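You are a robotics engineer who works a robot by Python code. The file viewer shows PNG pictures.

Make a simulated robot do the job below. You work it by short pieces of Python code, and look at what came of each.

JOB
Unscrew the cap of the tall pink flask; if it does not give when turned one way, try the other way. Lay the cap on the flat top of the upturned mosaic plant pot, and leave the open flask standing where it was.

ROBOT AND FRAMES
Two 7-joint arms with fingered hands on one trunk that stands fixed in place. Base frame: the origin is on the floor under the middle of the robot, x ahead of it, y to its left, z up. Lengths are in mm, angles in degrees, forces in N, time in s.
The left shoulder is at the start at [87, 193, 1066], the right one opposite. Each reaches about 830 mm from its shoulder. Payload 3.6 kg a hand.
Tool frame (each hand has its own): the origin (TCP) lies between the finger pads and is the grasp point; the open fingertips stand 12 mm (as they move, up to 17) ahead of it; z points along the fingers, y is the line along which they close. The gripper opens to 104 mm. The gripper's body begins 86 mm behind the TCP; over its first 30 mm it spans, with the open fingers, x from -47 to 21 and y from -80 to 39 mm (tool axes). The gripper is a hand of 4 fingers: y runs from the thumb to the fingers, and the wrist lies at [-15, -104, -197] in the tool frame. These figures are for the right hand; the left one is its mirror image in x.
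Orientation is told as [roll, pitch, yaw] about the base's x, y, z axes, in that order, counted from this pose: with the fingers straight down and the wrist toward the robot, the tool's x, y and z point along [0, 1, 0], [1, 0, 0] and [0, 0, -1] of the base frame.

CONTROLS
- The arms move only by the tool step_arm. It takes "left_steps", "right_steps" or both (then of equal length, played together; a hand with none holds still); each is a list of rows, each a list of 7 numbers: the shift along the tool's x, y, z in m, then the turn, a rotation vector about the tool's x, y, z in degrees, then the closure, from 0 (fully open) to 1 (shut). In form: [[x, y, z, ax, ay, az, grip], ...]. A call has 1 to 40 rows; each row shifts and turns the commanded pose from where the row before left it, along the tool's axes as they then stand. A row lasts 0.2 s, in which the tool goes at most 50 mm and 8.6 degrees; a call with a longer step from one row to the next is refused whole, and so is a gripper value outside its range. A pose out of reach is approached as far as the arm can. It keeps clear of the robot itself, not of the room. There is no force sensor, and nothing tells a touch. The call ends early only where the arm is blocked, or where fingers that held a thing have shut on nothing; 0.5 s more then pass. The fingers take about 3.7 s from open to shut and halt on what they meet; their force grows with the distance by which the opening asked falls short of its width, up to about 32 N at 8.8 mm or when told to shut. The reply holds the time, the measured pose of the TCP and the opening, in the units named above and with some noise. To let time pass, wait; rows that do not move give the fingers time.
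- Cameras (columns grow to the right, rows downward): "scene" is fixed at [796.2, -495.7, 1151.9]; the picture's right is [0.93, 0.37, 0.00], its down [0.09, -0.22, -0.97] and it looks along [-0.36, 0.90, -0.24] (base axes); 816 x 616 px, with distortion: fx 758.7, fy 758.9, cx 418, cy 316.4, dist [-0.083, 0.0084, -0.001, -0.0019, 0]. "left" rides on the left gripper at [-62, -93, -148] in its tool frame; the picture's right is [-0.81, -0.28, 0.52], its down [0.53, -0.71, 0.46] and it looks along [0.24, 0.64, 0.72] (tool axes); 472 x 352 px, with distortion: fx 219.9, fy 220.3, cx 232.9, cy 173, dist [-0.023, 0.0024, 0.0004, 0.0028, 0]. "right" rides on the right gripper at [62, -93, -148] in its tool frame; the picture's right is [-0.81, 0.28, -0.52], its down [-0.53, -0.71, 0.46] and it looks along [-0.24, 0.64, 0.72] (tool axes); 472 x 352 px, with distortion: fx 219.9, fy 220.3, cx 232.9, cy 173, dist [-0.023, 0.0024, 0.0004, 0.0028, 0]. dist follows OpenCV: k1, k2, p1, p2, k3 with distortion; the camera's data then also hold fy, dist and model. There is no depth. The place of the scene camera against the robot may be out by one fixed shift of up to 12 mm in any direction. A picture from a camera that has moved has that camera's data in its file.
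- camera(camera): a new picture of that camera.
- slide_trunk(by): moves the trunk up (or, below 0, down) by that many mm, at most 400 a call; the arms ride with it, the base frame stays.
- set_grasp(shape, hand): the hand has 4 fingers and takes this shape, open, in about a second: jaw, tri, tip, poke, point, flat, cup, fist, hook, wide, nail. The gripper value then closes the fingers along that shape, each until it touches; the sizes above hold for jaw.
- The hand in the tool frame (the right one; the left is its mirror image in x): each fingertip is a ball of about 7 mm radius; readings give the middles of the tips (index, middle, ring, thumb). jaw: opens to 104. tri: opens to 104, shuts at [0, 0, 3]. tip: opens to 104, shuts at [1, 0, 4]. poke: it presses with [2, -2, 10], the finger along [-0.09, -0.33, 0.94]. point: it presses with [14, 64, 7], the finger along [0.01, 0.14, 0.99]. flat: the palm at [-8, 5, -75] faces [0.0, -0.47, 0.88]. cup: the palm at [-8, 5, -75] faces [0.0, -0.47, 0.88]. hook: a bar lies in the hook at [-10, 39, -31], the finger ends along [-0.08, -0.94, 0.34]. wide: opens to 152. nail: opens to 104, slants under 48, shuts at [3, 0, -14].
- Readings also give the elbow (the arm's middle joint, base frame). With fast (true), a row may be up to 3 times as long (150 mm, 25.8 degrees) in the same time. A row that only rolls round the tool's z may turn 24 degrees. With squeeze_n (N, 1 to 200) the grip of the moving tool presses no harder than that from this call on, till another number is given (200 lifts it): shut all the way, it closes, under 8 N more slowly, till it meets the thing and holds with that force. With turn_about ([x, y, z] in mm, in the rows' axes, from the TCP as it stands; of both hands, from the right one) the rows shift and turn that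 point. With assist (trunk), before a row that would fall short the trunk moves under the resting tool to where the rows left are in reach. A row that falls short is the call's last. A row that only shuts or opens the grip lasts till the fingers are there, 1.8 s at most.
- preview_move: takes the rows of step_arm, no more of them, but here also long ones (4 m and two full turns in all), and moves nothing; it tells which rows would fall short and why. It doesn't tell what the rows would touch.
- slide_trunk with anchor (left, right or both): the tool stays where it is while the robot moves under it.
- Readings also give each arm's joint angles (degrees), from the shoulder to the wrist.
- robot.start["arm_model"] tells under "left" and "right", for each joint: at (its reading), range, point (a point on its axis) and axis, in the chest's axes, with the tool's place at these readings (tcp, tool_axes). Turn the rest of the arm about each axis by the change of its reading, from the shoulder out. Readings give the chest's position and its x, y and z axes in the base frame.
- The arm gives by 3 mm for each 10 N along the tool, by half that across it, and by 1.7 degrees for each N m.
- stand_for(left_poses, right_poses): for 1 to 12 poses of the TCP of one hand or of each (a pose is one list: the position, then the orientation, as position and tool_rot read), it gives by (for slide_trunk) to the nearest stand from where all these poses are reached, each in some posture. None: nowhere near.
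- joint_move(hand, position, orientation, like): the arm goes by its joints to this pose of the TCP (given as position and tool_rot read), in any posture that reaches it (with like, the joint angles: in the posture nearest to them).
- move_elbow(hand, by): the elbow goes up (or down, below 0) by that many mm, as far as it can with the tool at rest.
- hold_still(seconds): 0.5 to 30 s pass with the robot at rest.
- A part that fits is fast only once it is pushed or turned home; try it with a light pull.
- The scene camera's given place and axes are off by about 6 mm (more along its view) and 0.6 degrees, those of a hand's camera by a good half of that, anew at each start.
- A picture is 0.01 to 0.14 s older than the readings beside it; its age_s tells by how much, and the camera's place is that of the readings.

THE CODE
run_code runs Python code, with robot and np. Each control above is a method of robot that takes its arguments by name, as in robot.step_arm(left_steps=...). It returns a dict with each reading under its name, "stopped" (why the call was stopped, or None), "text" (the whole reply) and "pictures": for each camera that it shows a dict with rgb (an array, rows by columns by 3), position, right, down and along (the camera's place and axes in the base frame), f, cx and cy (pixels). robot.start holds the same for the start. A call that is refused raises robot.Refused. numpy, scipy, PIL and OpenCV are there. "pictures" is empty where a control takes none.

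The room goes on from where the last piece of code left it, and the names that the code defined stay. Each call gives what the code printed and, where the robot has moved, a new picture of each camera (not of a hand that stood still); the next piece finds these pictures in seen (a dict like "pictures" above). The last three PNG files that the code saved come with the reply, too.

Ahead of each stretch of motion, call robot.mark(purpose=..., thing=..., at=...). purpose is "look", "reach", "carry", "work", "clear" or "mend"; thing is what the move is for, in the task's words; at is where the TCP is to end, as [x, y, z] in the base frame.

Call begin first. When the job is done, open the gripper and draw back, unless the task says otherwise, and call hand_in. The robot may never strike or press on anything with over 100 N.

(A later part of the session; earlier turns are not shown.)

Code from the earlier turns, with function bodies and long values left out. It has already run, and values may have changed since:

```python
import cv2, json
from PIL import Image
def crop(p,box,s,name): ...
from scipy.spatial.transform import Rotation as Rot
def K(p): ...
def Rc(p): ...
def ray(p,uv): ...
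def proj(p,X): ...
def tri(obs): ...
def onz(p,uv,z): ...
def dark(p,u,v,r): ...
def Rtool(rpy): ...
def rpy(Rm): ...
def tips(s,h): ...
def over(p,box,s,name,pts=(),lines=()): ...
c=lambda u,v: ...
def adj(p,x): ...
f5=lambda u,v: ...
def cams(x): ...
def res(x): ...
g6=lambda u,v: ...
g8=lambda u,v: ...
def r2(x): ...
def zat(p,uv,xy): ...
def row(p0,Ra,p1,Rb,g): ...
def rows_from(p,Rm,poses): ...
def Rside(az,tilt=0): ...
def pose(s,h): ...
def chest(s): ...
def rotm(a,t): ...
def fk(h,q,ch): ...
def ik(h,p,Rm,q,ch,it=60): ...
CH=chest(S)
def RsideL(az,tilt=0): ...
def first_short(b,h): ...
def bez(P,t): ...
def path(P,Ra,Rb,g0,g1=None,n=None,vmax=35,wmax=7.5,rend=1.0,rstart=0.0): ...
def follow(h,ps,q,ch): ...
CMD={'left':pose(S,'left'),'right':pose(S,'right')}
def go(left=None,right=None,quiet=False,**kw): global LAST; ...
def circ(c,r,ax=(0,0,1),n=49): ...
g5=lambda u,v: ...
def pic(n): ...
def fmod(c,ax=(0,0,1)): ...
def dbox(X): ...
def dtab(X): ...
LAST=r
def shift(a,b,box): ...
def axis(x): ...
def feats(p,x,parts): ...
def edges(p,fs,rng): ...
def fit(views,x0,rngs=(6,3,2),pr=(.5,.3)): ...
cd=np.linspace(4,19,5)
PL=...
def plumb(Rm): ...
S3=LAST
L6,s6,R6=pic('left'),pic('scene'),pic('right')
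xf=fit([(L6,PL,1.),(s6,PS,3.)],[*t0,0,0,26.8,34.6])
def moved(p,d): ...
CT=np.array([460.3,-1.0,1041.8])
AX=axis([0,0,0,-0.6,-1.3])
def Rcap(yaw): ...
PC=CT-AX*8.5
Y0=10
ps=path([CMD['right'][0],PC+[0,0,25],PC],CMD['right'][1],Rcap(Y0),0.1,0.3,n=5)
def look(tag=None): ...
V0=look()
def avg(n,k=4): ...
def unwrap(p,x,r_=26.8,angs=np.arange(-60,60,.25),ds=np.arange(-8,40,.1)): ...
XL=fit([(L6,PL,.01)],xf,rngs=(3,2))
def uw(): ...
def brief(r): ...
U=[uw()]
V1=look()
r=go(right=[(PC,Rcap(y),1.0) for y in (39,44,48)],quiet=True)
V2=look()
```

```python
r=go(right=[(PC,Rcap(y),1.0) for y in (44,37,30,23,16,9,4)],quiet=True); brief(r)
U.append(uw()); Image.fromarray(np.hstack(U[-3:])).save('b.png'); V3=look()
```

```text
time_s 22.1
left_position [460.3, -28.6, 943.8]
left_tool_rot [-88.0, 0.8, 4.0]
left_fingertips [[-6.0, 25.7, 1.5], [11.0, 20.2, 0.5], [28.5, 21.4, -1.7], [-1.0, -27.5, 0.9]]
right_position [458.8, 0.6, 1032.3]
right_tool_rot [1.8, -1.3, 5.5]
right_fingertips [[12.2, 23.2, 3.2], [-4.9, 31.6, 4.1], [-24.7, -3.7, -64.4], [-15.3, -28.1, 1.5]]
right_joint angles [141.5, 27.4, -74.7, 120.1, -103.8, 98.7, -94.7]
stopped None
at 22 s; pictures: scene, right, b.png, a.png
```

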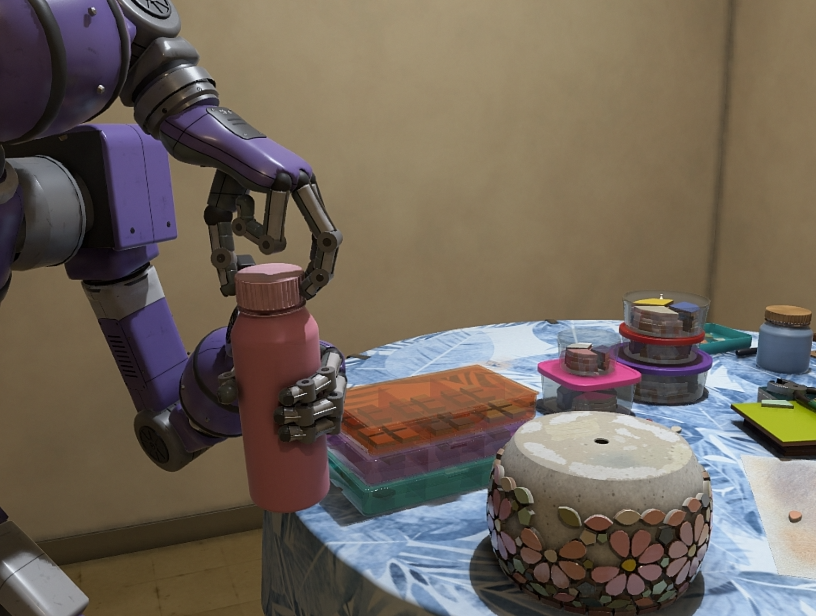

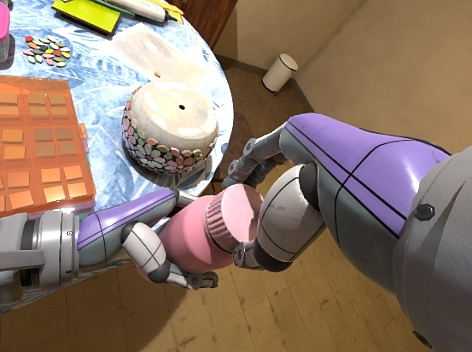

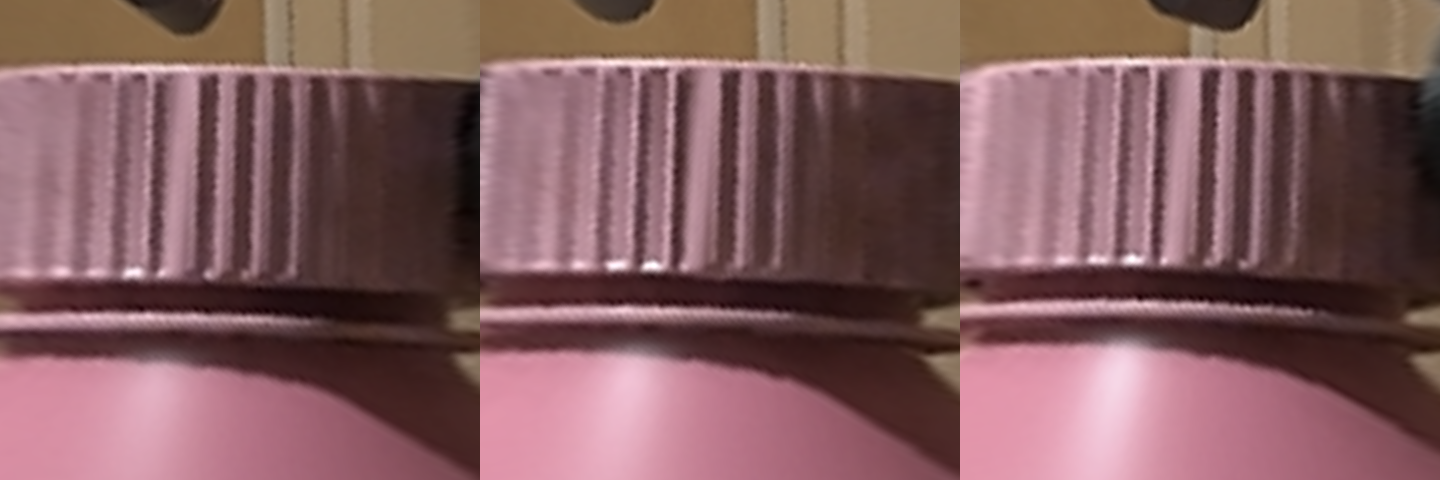

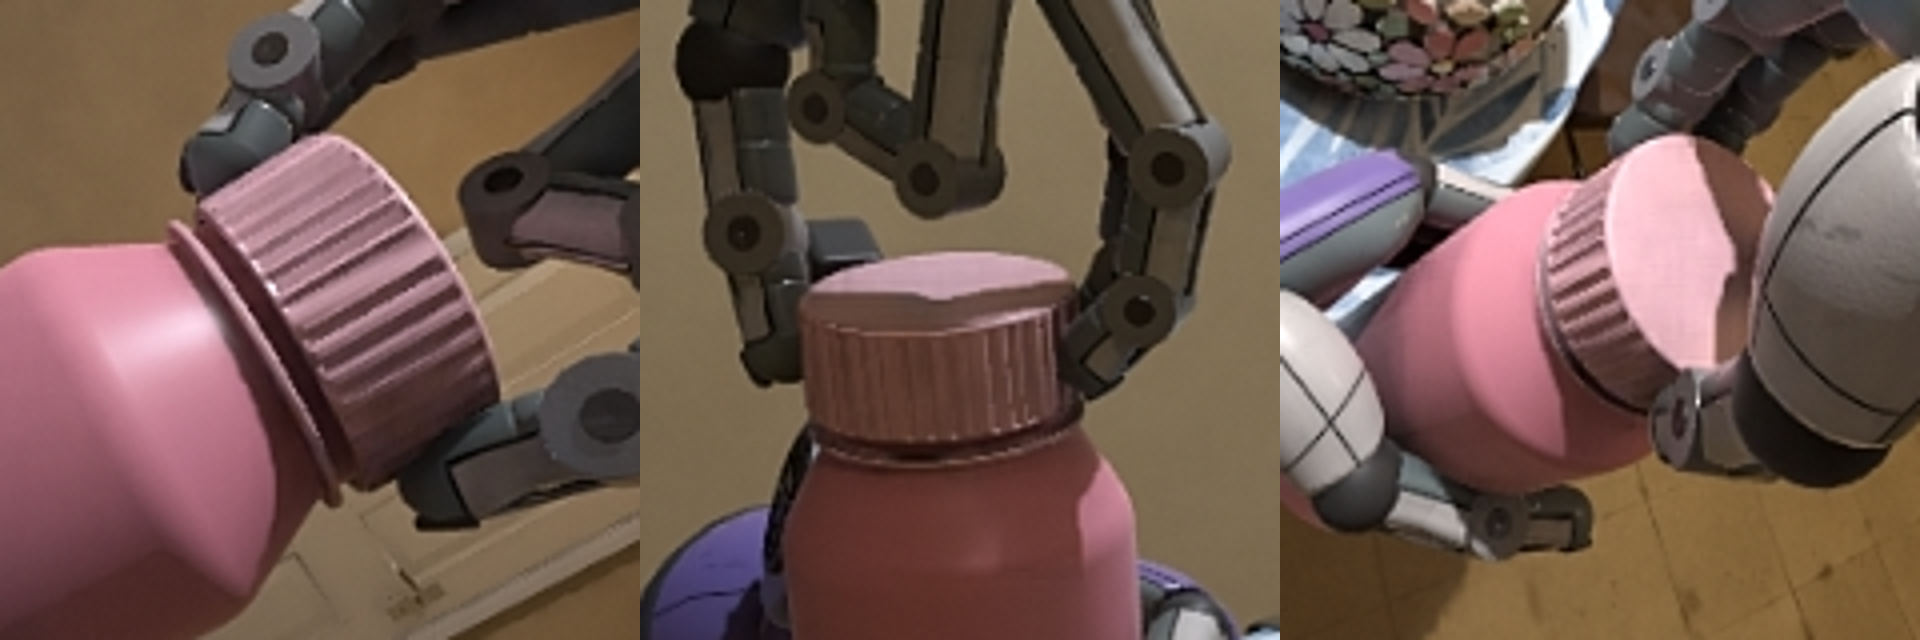

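```python
def favg(n,k): return np.mean([pic(n)['rgb'] for i in range(k)],0)
A=favg('left',24); B=favg('scene',24)
def hp(im,box,s,gain=14,sig=5,pre=0.6):
    g=im[box[1]:box[3],box[0]:box[2]].astype(np.float32).mean(2); h_=cv2.GaussianBlur(g,(0,0),pre)/cv2.GaussianBlur(g,(0,0),sig)-1
    return cv2.resize(np.clip(128+255*gain*h_,0,255).astype(np.uint8),None,fx=s,fy=s,interpolation=cv2.INTER_CUBIC)
Image.fromarray(hp(A,(170,85,370,255),6,sig=2.5,gain=25)).save('a.png'); Image.fromarray(hp(B,(220,255,350,520),4,sig=2.5,gain=25)).save('b.png')
Image.fromarray(np.vstack([np.hstack([hp(V[0]['rgb'],(170,85,370,255),4,sig=3,pre=1,gain=25) for V in pair]) for pair in ((V0,V1),(V2,V3))])).save('c.png')
PL2=[('cap',(1,cd[-1:])),('cap',(-1,cd[:2]))]+PL[2:]
x_=XL
for V in (V0,V1,V2,V3): x_=fit([(V[0],PL2,.01)],np.r_[x_[:5],27.0,34.66],rngs=(5,3,2),pr=(.05,.05))
```

```text
fit [457.35, -1.7, 1037.49, -0.19, -1.39, 27.0, 34.66] offs [-0.  0. -0.] med 0.22
fit [461.37, -2.49, 1038.47, 4.44, -7.31, 26.99, 34.66] offs [ 0. -0.  0.] med 0.9
fit [462.68, -3.93, 1038.4, 4.8, -8.5, 26.99, 34.66] offs [0. 0. 0.] med 0.7
fit [459.12, -6.41, 1039.68, 1.38, -6.87, 27.01, 34.65] offs [-0. -0.  0.] med 0.32
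at 22 s; pictures: a.png, b.png, c.png
```

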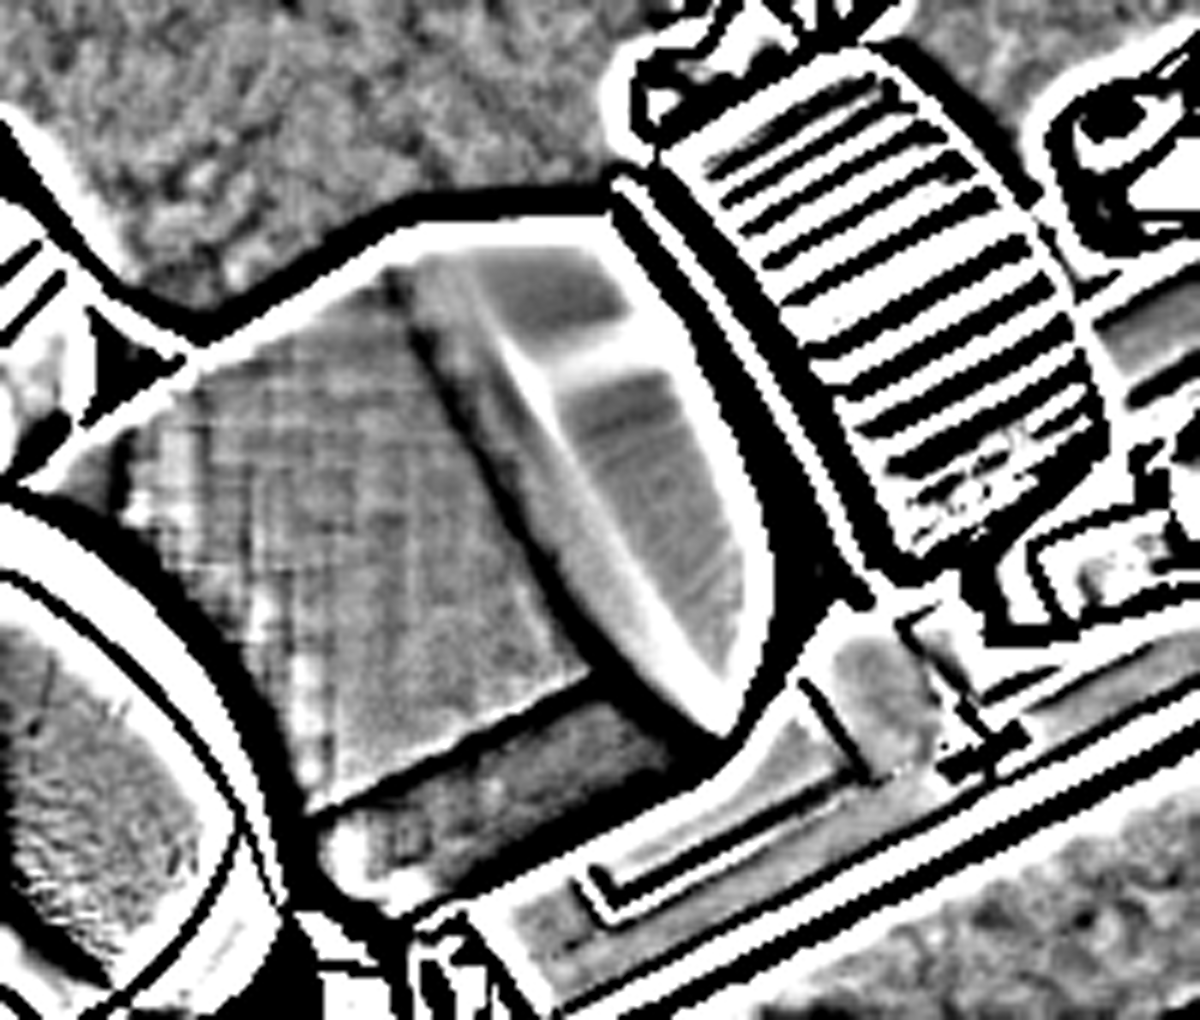

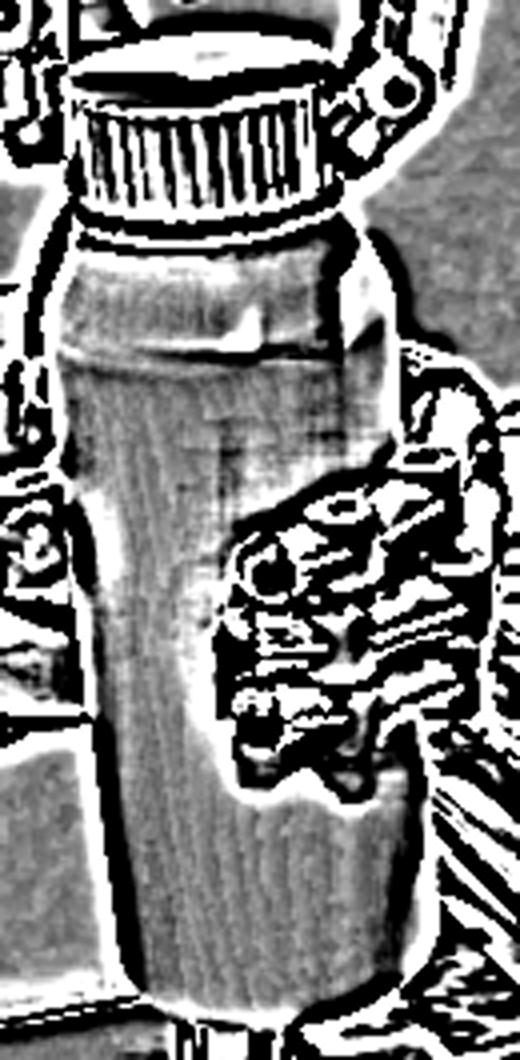

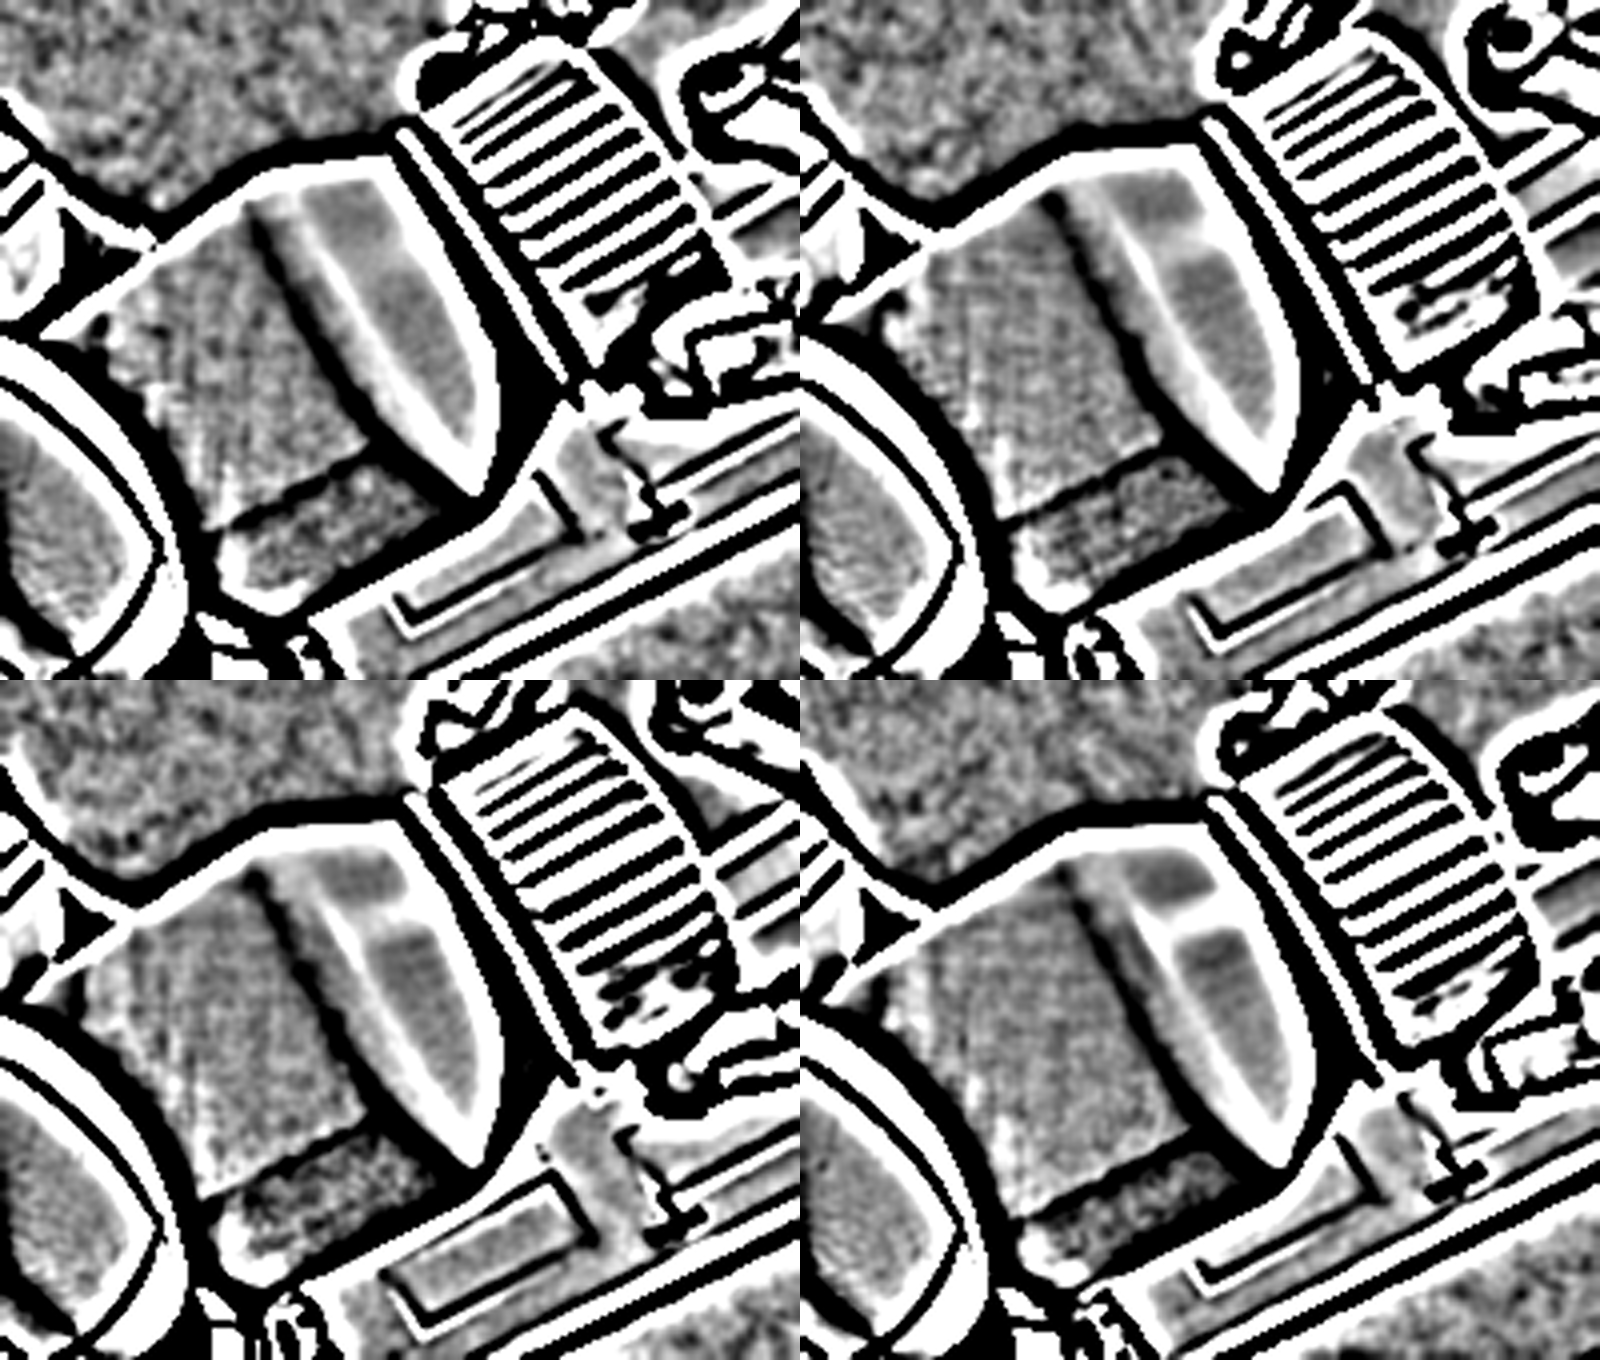

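```python
_rf=rows_from
def rows_from(p,Rm,poses): return [[round(v,7)+0.0 for v in r_] for r_ in _rf(p,Rm,poses)]
ys=list(range(4,-285,-8))
Q=follow('right',[(PC,Rcap(y),0) for y in ys],LAST['right_joint angles'],CH)
for y,q in list(zip(ys,Q))[::3]: print(y,q,fk('right',q,CH)[2][3])
ps=[(PC,Rcap(4),0.15)]+[(PC,Rcap(y),0.15) for y in (-4,-20,-40,-60,-80,-100,-120,-135)]
full=ps+[(PC,Rcap(y),0.15) for y in range(-150,-271,-20)]
print(robot.preview_move(right_steps=rows_from(*CMD['right'],full+[(PC,Rcap(y),0.15) for y in range(-255,61,15)]))['text'])
robot.mark(purpose='reach',thing='cap of the tall pink flask',at=[float(v) for v in PC])
r=go(right=ps,quiet=True); brief(r); V4=look()
```

```text
4 [ 143.2   27.3  -76.7  119.4 -102.5   98.4  -93.5] [ 360.6 -310.2 1166.3]
-20 [151.8  20.1 -85.8 114.  -96.1 105.2 -69.6] [ 356.  -272.4 1207.7]
-44 [158.7  12.5 -94.5 104.9 -84.8 109.  -49.6] [ 346.1 -231.8 1239.7]
-68 [ 162.7    5.6 -102.    93.7  -72.   112.1  -33.1] [ 337.9 -194.7 1255.5]
-92 [ 166.1   -0.6 -111.6   81.9  -56.8  113.   -19.5] [ 328.1 -162.3 1265.7]
-116 [ 168.    -5.8 -123.    71.2  -39.6  113.    -7.3] [ 322.1 -136.6 1267.2]
-140 [ 168.    -8.3 -132.9   63.6  -23.1  113.     7. ] [ 323.2 -126.4 1262.8]
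-164 [ 162.2   -1.5 -125.3   61.2  -19.6  113.    33.8] [ 344.3 -160.7 1244. ]
-188 [ 157.3    7.7 -115.4   65.   -20.2  105.9   60.6] [ 357.5 -208.  1225.5]
-212 [ 154.7   17.2 -108.4   73.6  -23.    93.1   84.6] [ 357.  -258.4 1212.9]
-236 [ 153.5   26.5 -103.2   84.7  -29.4   78.2  108.6] [ 346.4 -306.2 1202.4]
-260 [ 154.6   34.  -101.2   96.5  -39.6   63.9  135.3] [ 328.5 -343.  1199.5]
-284 [ 160.5   37.9 -105.1  107.3  -53.1   52.   166.7] [ 305.4 -361.9 1215.5]
every row is in reach
right fingertips at the last pose, as now bent (base frame): [[462.0, 25.0, 1031.0], [481.0, 24.0, 1030.0], [480.0, -19.0, 1098.0], [460.0, -34.0, 1032.0]]
time_s 25.5
left_position [461.4, -26.8, 945.5]
left_tool_rot [-88.3, 0.5, 5.0]
left_fingertips [[-5.5, 26.3, 2.3], [11.0, 20.2, 0.5], [27.4, 21.9, -2.2], [-0.7, -26.9, 1.4]]
right_position [460.6, -1.7, 1033.5]
right_tool_rot [-0.8, 1.4, -135.4]
right_fingertips [[9.5, 52.6, 3.8], [-8.4, 51.0, 3.5], [-25.4, -7.1, -56.5], [1.0, -52.3, 3.5]]
right_joint angles [167.2, -6.9, -128.6, 64.5, -28.0, 115.0, 5.6]
stopped None
at 25 s; pictures: scene, right, left, a.png
```

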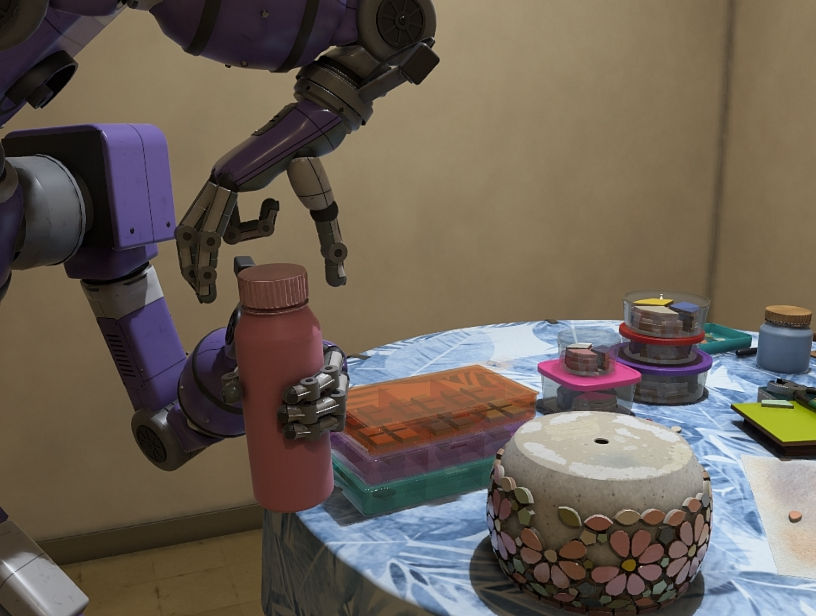

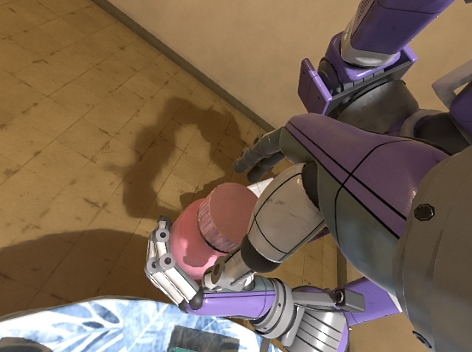

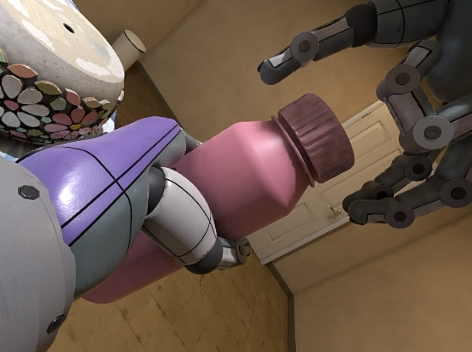

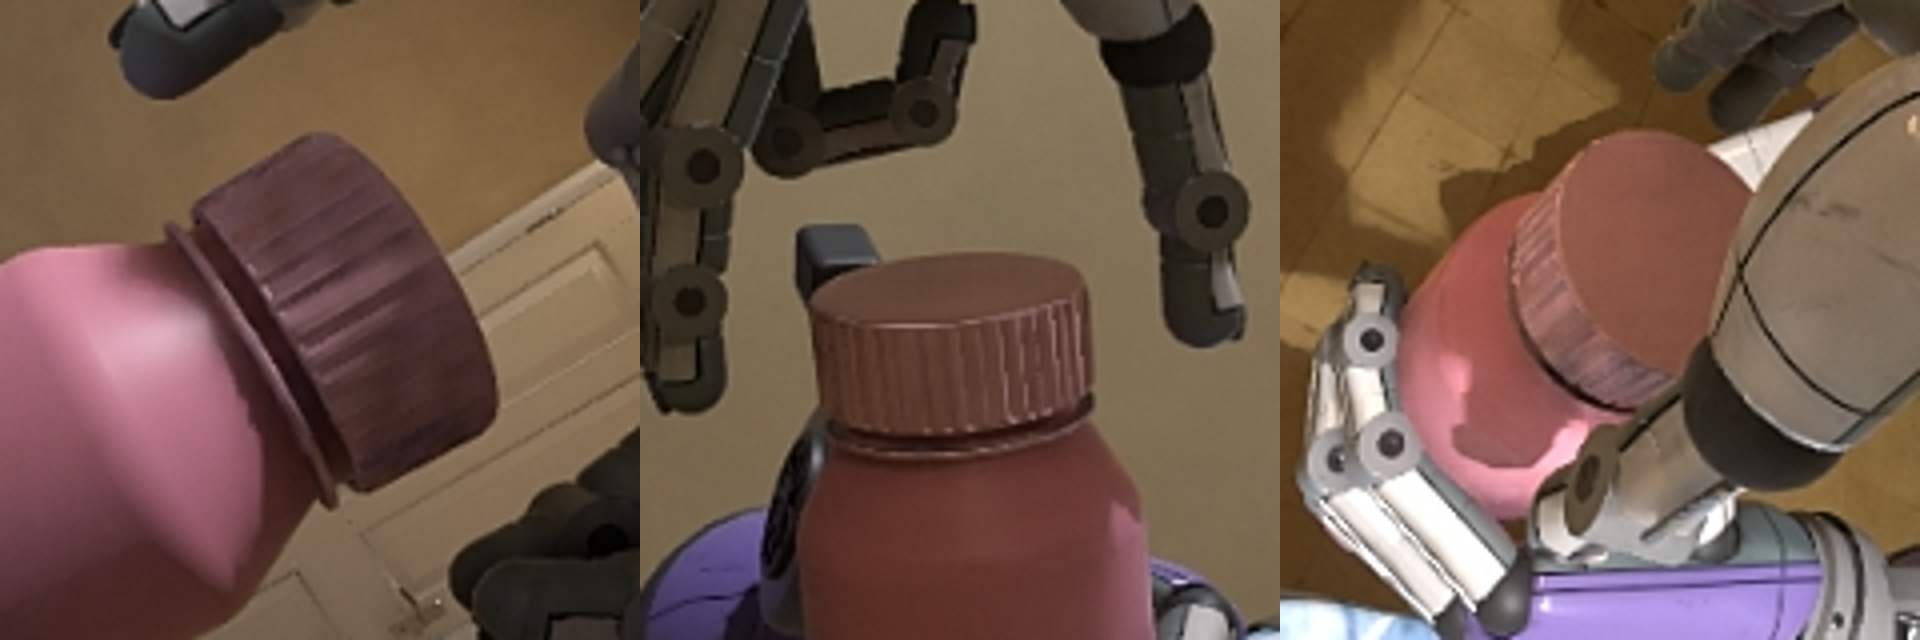

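```python
S4=LAST; L7,s7=avg('left'),avg('scene')
bd=np.r_[np.linspace(55,68,4),np.linspace(150,188,8)]
PS=[('cap',(1,cd)),('cap',(-1,cd)),('body',(1,bd)),('body',(-1,bd)),('ring',(0,26,np.linspace(130,215,5))),('ring',(0,26,np.linspace(-50,50,5)))]
xl=fit([(L7,PL,.01)],[459,-3,1039,-1.5,-6,27,34.66],rngs=(5,3,2),pr=(.05,.05))
LOFF=np.array([3.0,0.5,3.0])
xg=fit([(moved(L7,LOFF),PL,2.),(s7,PS,2.)],xl+np.r_[LOFF,0,0,0,0],rngs=(5,3,2))
over(L7,(70,80,370,320),4,'a.png',[f[0] for f in feats(L7,xl,PL)],fmod(xl[:3],axis(xl)))
over(s7,(180,230,380,530),4,'b.png',tips(S4,'right'),fmod(xg[:3],axis(xg)))
over(V4[2],(130,140,290,310),6,'c.png',tips(S4,'right'),fmod(xg[:3],axis(xg)))
```

```text
code19:9: RuntimeWarning: invalid value encountered in sqrt
  r_=x[5] if nm=='cap' else x[6]; sg,ds=arg; n=v*r_/D+sg*w*np.sqrt(1-(r_/D)**2)
fit [458.07, 0.03, 1038.6, 0.37, -5.98, 27.0, 34.66] offs [-0.  0. -0.] med 0.05
fit [461.91, -0.7, 1041.62, 0.45, -6.16, 27.08, 34.81] offs [-0.4  0.7  0.1  0.5 -0.7 -0.1] med 0.25
at 25 s; pictures: a.png, b.png, c.png
```

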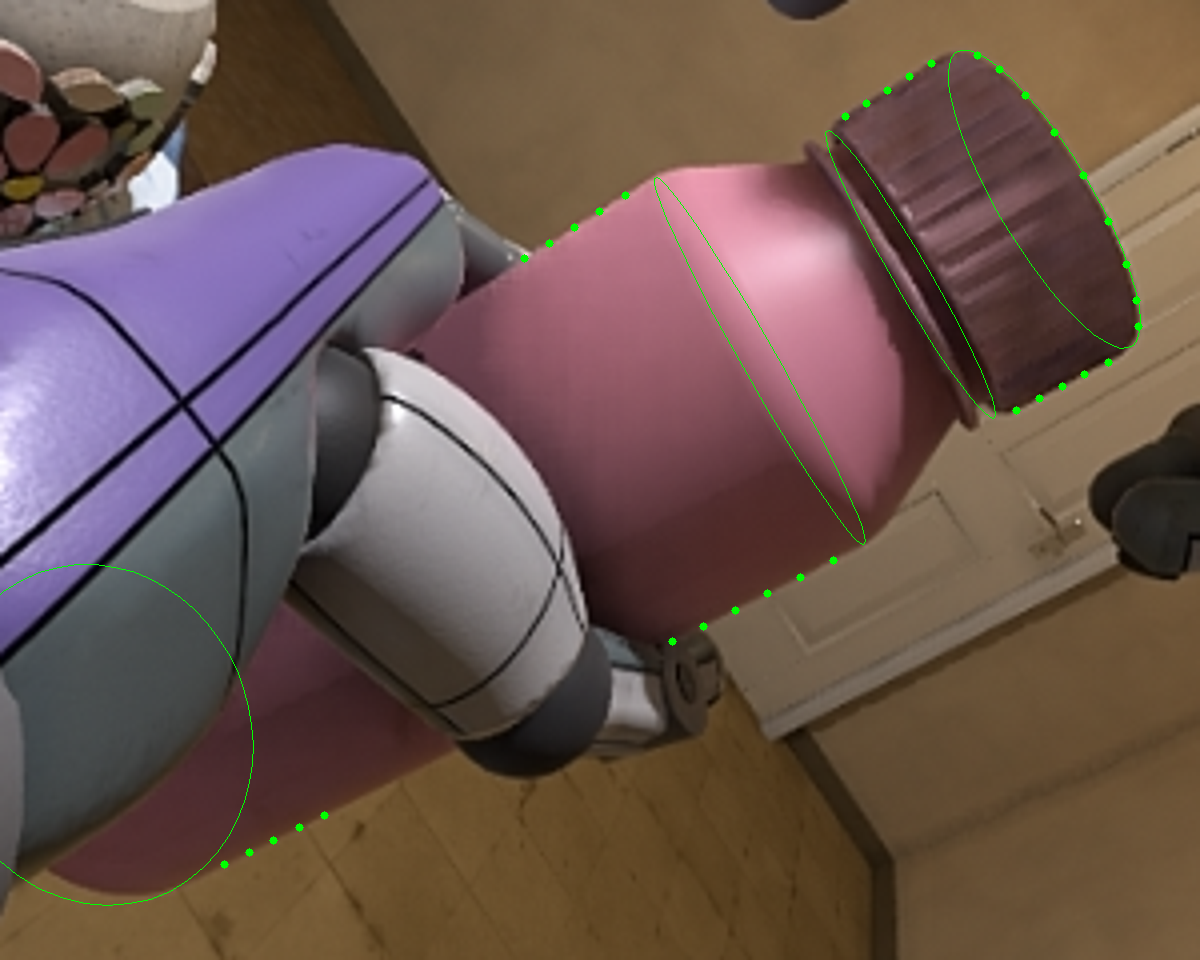

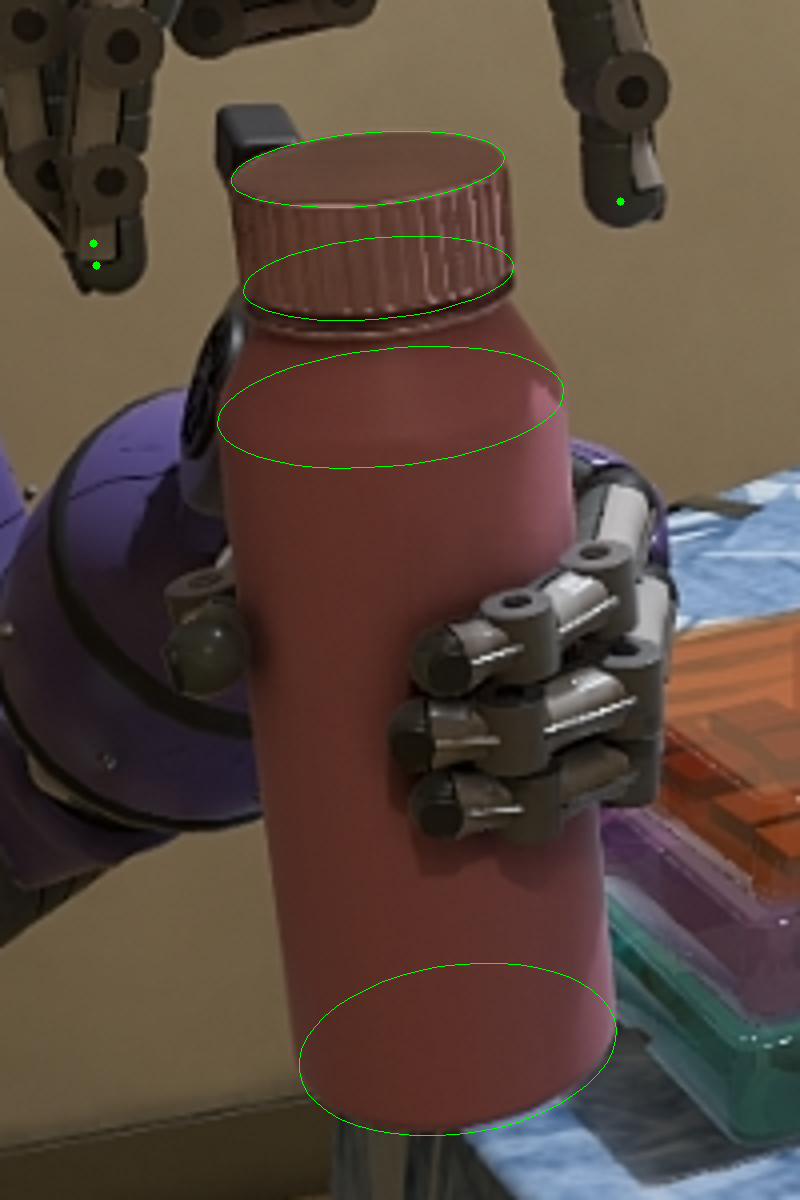

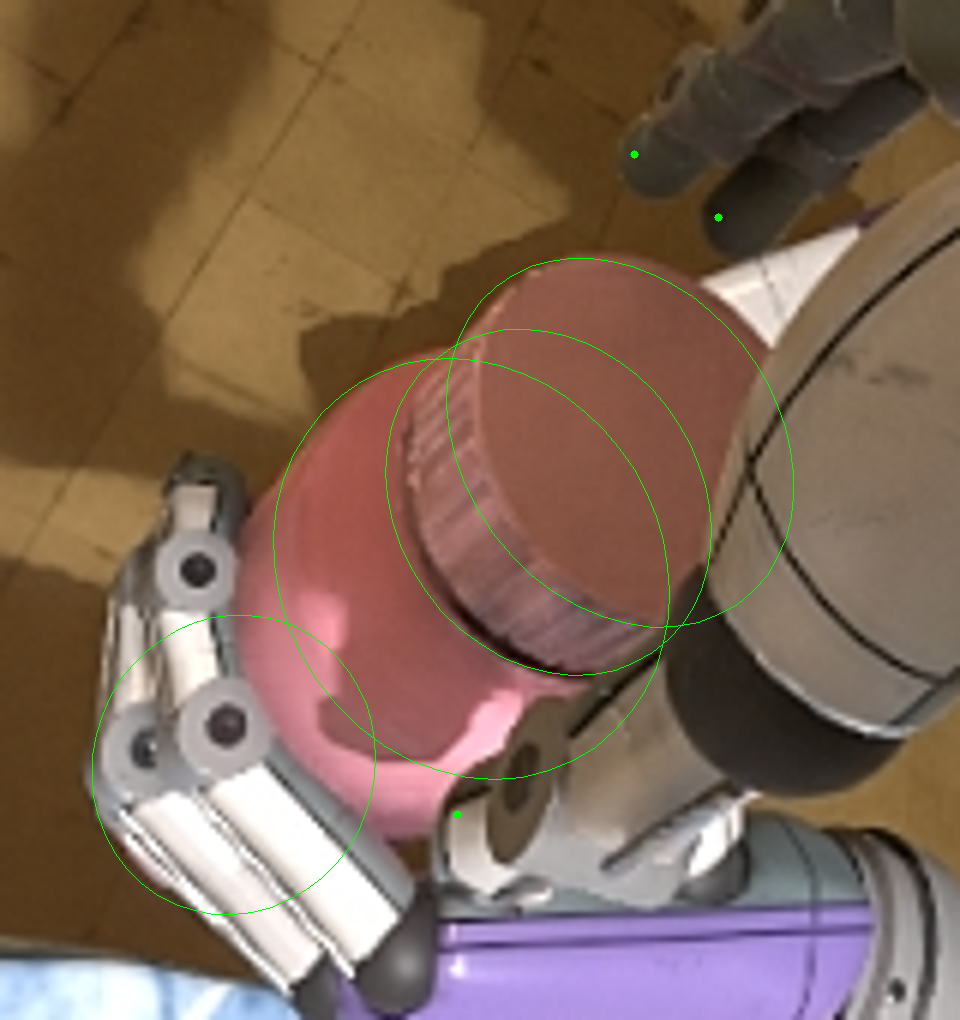

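```python
def align(a,b):
    v=np.cross(a,b); return Rot.from_rotvec(v/np.linalg.norm(v)*np.arcsin(np.linalg.norm(v))).as_matrix()
c_now=np.array([460.8,0,1041.8]); CT=np.array([453,-8,1035.]); Qr=align(axis([0,0,0,.4,-6.05]),AX)
pL,RL=CMD['left']; pLn=CT+Qr@(pL-c_now); RLn=Qr@RL
PCo=PC; PC=CT-AX*8.5
fr=[.2,.5,.8,1.]
lp=[(pL+(pLn-pL)*f,Rot.from_rotvec(Rot.from_matrix(Qr).as_rotvec()*f).as_matrix()@RL,1.0) for f in fr]
rp=[(PCo+(PC-PCo)*f,Rcap(-135-8.4*(i+1)),0.15) for i,f in enumerate(fr)]+[(PC,Rcap(y),g) for y,g in ((-185,.15),(-205,.15),(-225,.2),(-245,.25),(-262,.3),(-275,.3))]
lp=lp+[lp[-1]]*(len(rp)-len(lp))
b=robot.preview_move(left_steps=rows_from(*CMD['left'],lp),right_steps=rows_from(*CMD['right'],rp)); print(b['text'])
q=follow('left',lp,S4['left_joint angles'],CH)[-1]; pts=fk('left',q,CH)[2]; fa=[pts[3]+(pts[5]-pts[3])*t for t in np.linspace(0,1,8)]; print(q,pts[[3,5]],min(map(dtab,fa)),min(map(dbox,fa)))
if 'every row' in b['text'] and min(map(dbox,fa))>65:
    robot.mark(purpose='reach',thing='cap of the tall pink flask',at=[float(v) for v in PC])
    r=go(left=lp,right=rp,quiet=True); brief(r); S5=r
    L8,s8,R8=avg('left'),avg('scene'),avg('right')
    PL3=[('cap',(1,cd)),('cap',(-1,cd))]+PL[2:]
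    xl=fit([(L8,PL3,.01)],[*(CT-LOFF),-.6,-1.3,27,34.66],rngs=(3,2),pr=(.05,.05))
    xg=fit([(moved(L8,LOFF),PL3,2.),(s8,PS,2.)],xl+np.r_[LOFF,0,0,0,0],rngs=(4,3,2))
    over(s8,(170,230,370,530),4,'b.png',tips(r,'right'),fmod(xg[:3],axis(xg)))
    over(R8,(130,140,290,310),6,'c.png',tips(r,'right'),fmod(xg[:3],axis(xg))); V5=look()
```

```text
every row is in reach
left fingertips at the last pose, as now bent (base frame): [[483.0, -42.0, 946.0], [477.0, -42.0, 930.0], [479.0, -40.0, 914.0], [430.0, -46.0, 941.0]]
right fingertips at the last pose, as now bent (base frame): [[448.0, 44.0, 1024.0], [466.0, 41.0, 1024.0], [477.0, -19.0, 1082.0], [448.0, -60.0, 1022.0]]
[ 34.7  12.6 -18.2 132.6  47.4 -39.9  66.6] [[116.8 251.9 760.3]
 [336.2 143.4 914.8]] 104.32960995937422 100.33230571739976
time_s 27.9
left_position [456.7, -42.7, 940.8]
left_tool_rot [-93.0, -0.2, 5.0]
left_fingertips [[-5.7, 26.0, 2.1], [11.0, 20.2, 0.5], [27.4, 21.9, -2.2], [-0.7, -26.9, 1.4]]
right_position [451.8, -9.2, 1026.0]
right_tool_rot [-0.1, -1.5, 85.1]
right_fingertips [[9.0, 42.7, 3.7], [-9.0, 42.3, 3.7], [-25.6, -7.1, -55.1], [-0.5, -45.3, 3.6]]
right_joint angles [160.2, 38.5, -107.0, 106.1, -45.1, 53.5, 152.2]
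stopped None
fit [456.06, -14.55, 1030.65, 1.68, -5.65, 26.92, 34.69] offs [ 0. -0. -0.] med 0.5
fit [457.03, -11.38, 1034.56, -0.47, -1.74, 25.79, 34.75] offs [ 0.2  0.6 -0.4 -0.3 -0.5  0.5] med 0.8
at 28 s; pictures: scene, right, left, b.png, c.png, a.png
```

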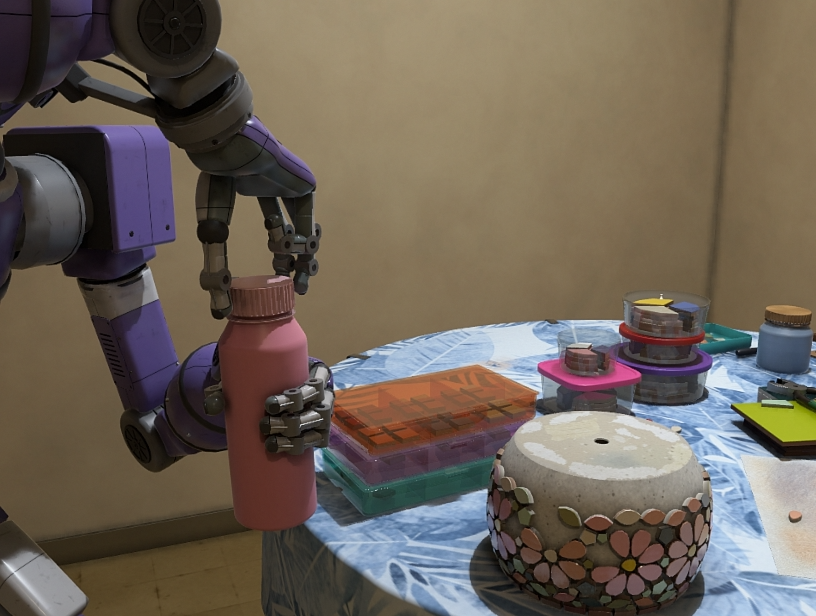

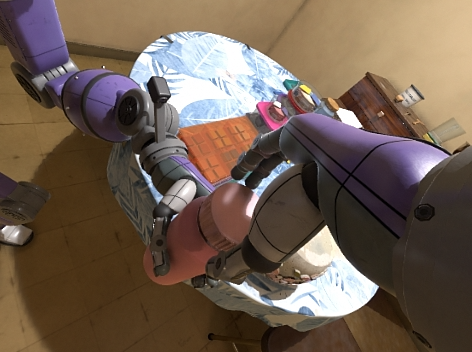

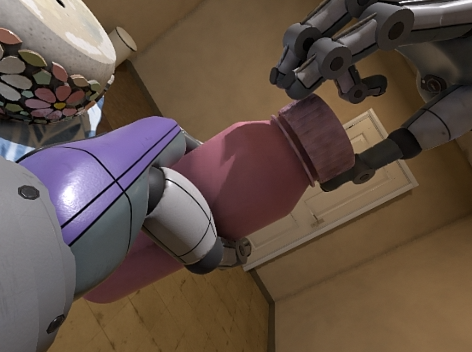

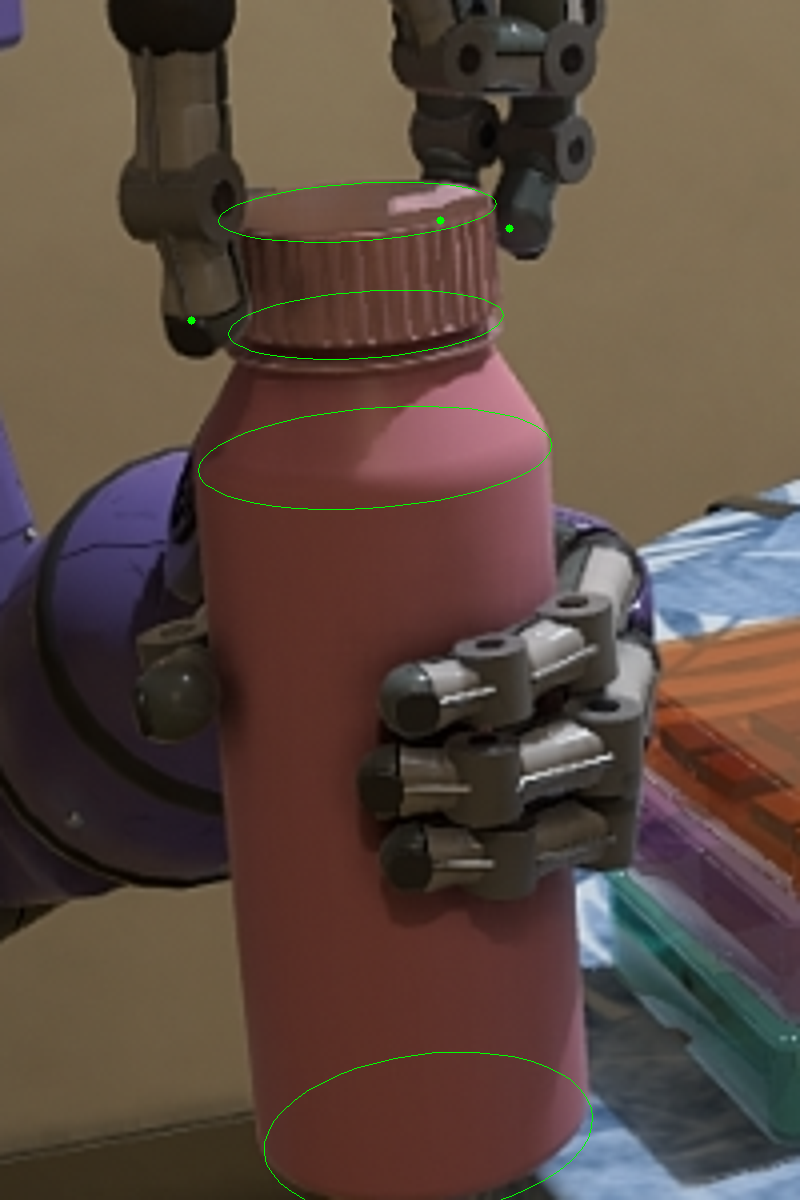

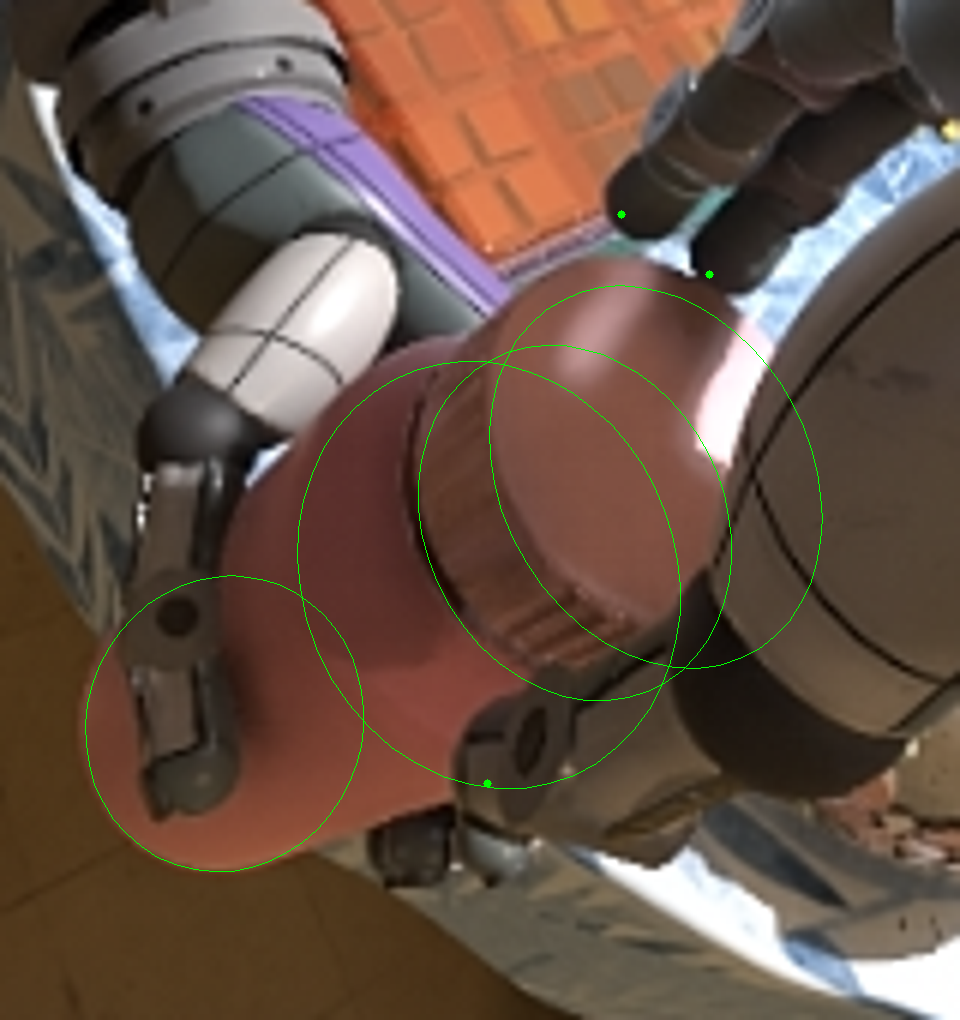

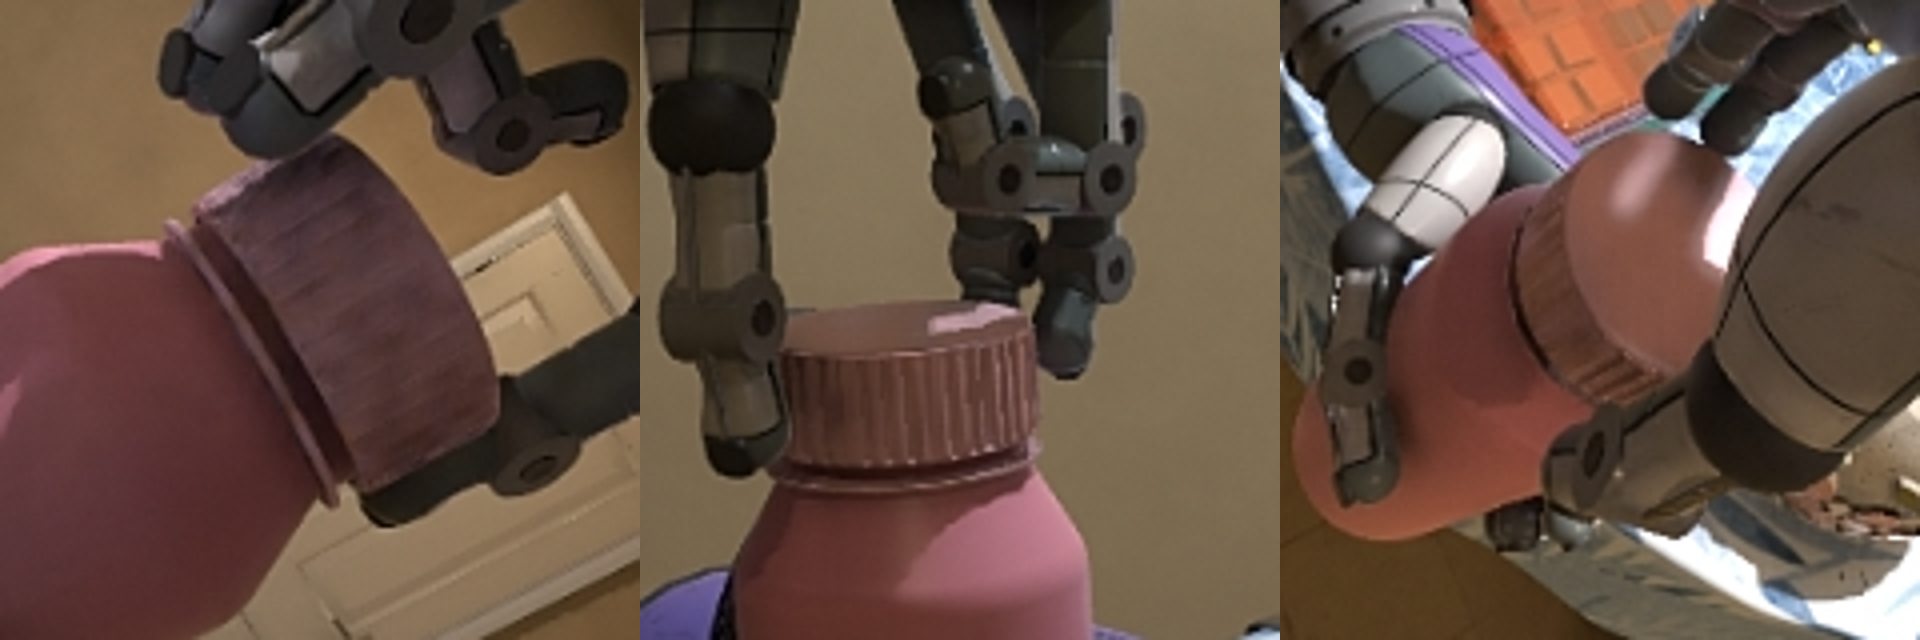

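```python
p4,R4=pose(S4,'left'); p5,R5=pose(S5,'left'); print('cap by kinematics',p5+R5@R4.T@(c_now-p4))
PC=PC+[0.5,0.9,0]
robot.mark(purpose='work',thing='cap of the tall pink flask',at=[float(v) for v in PC])
r=go(right=[(PC,Rcap(-275),0.35),(PC,Rcap(-275),1.0)]+[(PC,Rcap(y),1.0) for y in (-273,-268,-261,-254,-247,-240,-233,-226,-220)],quiet=True); brief(r); print(PC,rpy(CMD['right'][1]))
V6=look()
```

```text
cap by kinematics [ 454.3   -8.2 1034.6]
time_s 31.6
left_position [456.1, -40.3, 940.4]
left_tool_rot [-93.3, -0.1, 5.0]
left_fingertips [[-5.4, 25.8, 2.5], [11.0, 20.2, 0.5], [27.5, 22.5, -2.1], [-0.7, -27.3, 1.2]]
right_position [452.6, -6.4, 1027.8]
right_tool_rot [-0.9, -0.8, 140.5]
right_fingertips [[10.0, 26.2, 3.4], [-8.0, 29.4, 4.0], [-25.4, -4.3, -66.2], [-5.4, -30.9, 2.0]]
right_joint angles [145.1, 23.6, -92.8, 79.9, -34.7, 92.0, 100.1]
stopped None
[ 453.6   -6.9 1026.5] [ -1.4  -0.4 140. ]
at 32 s; pictures: scene, right, a.png
```

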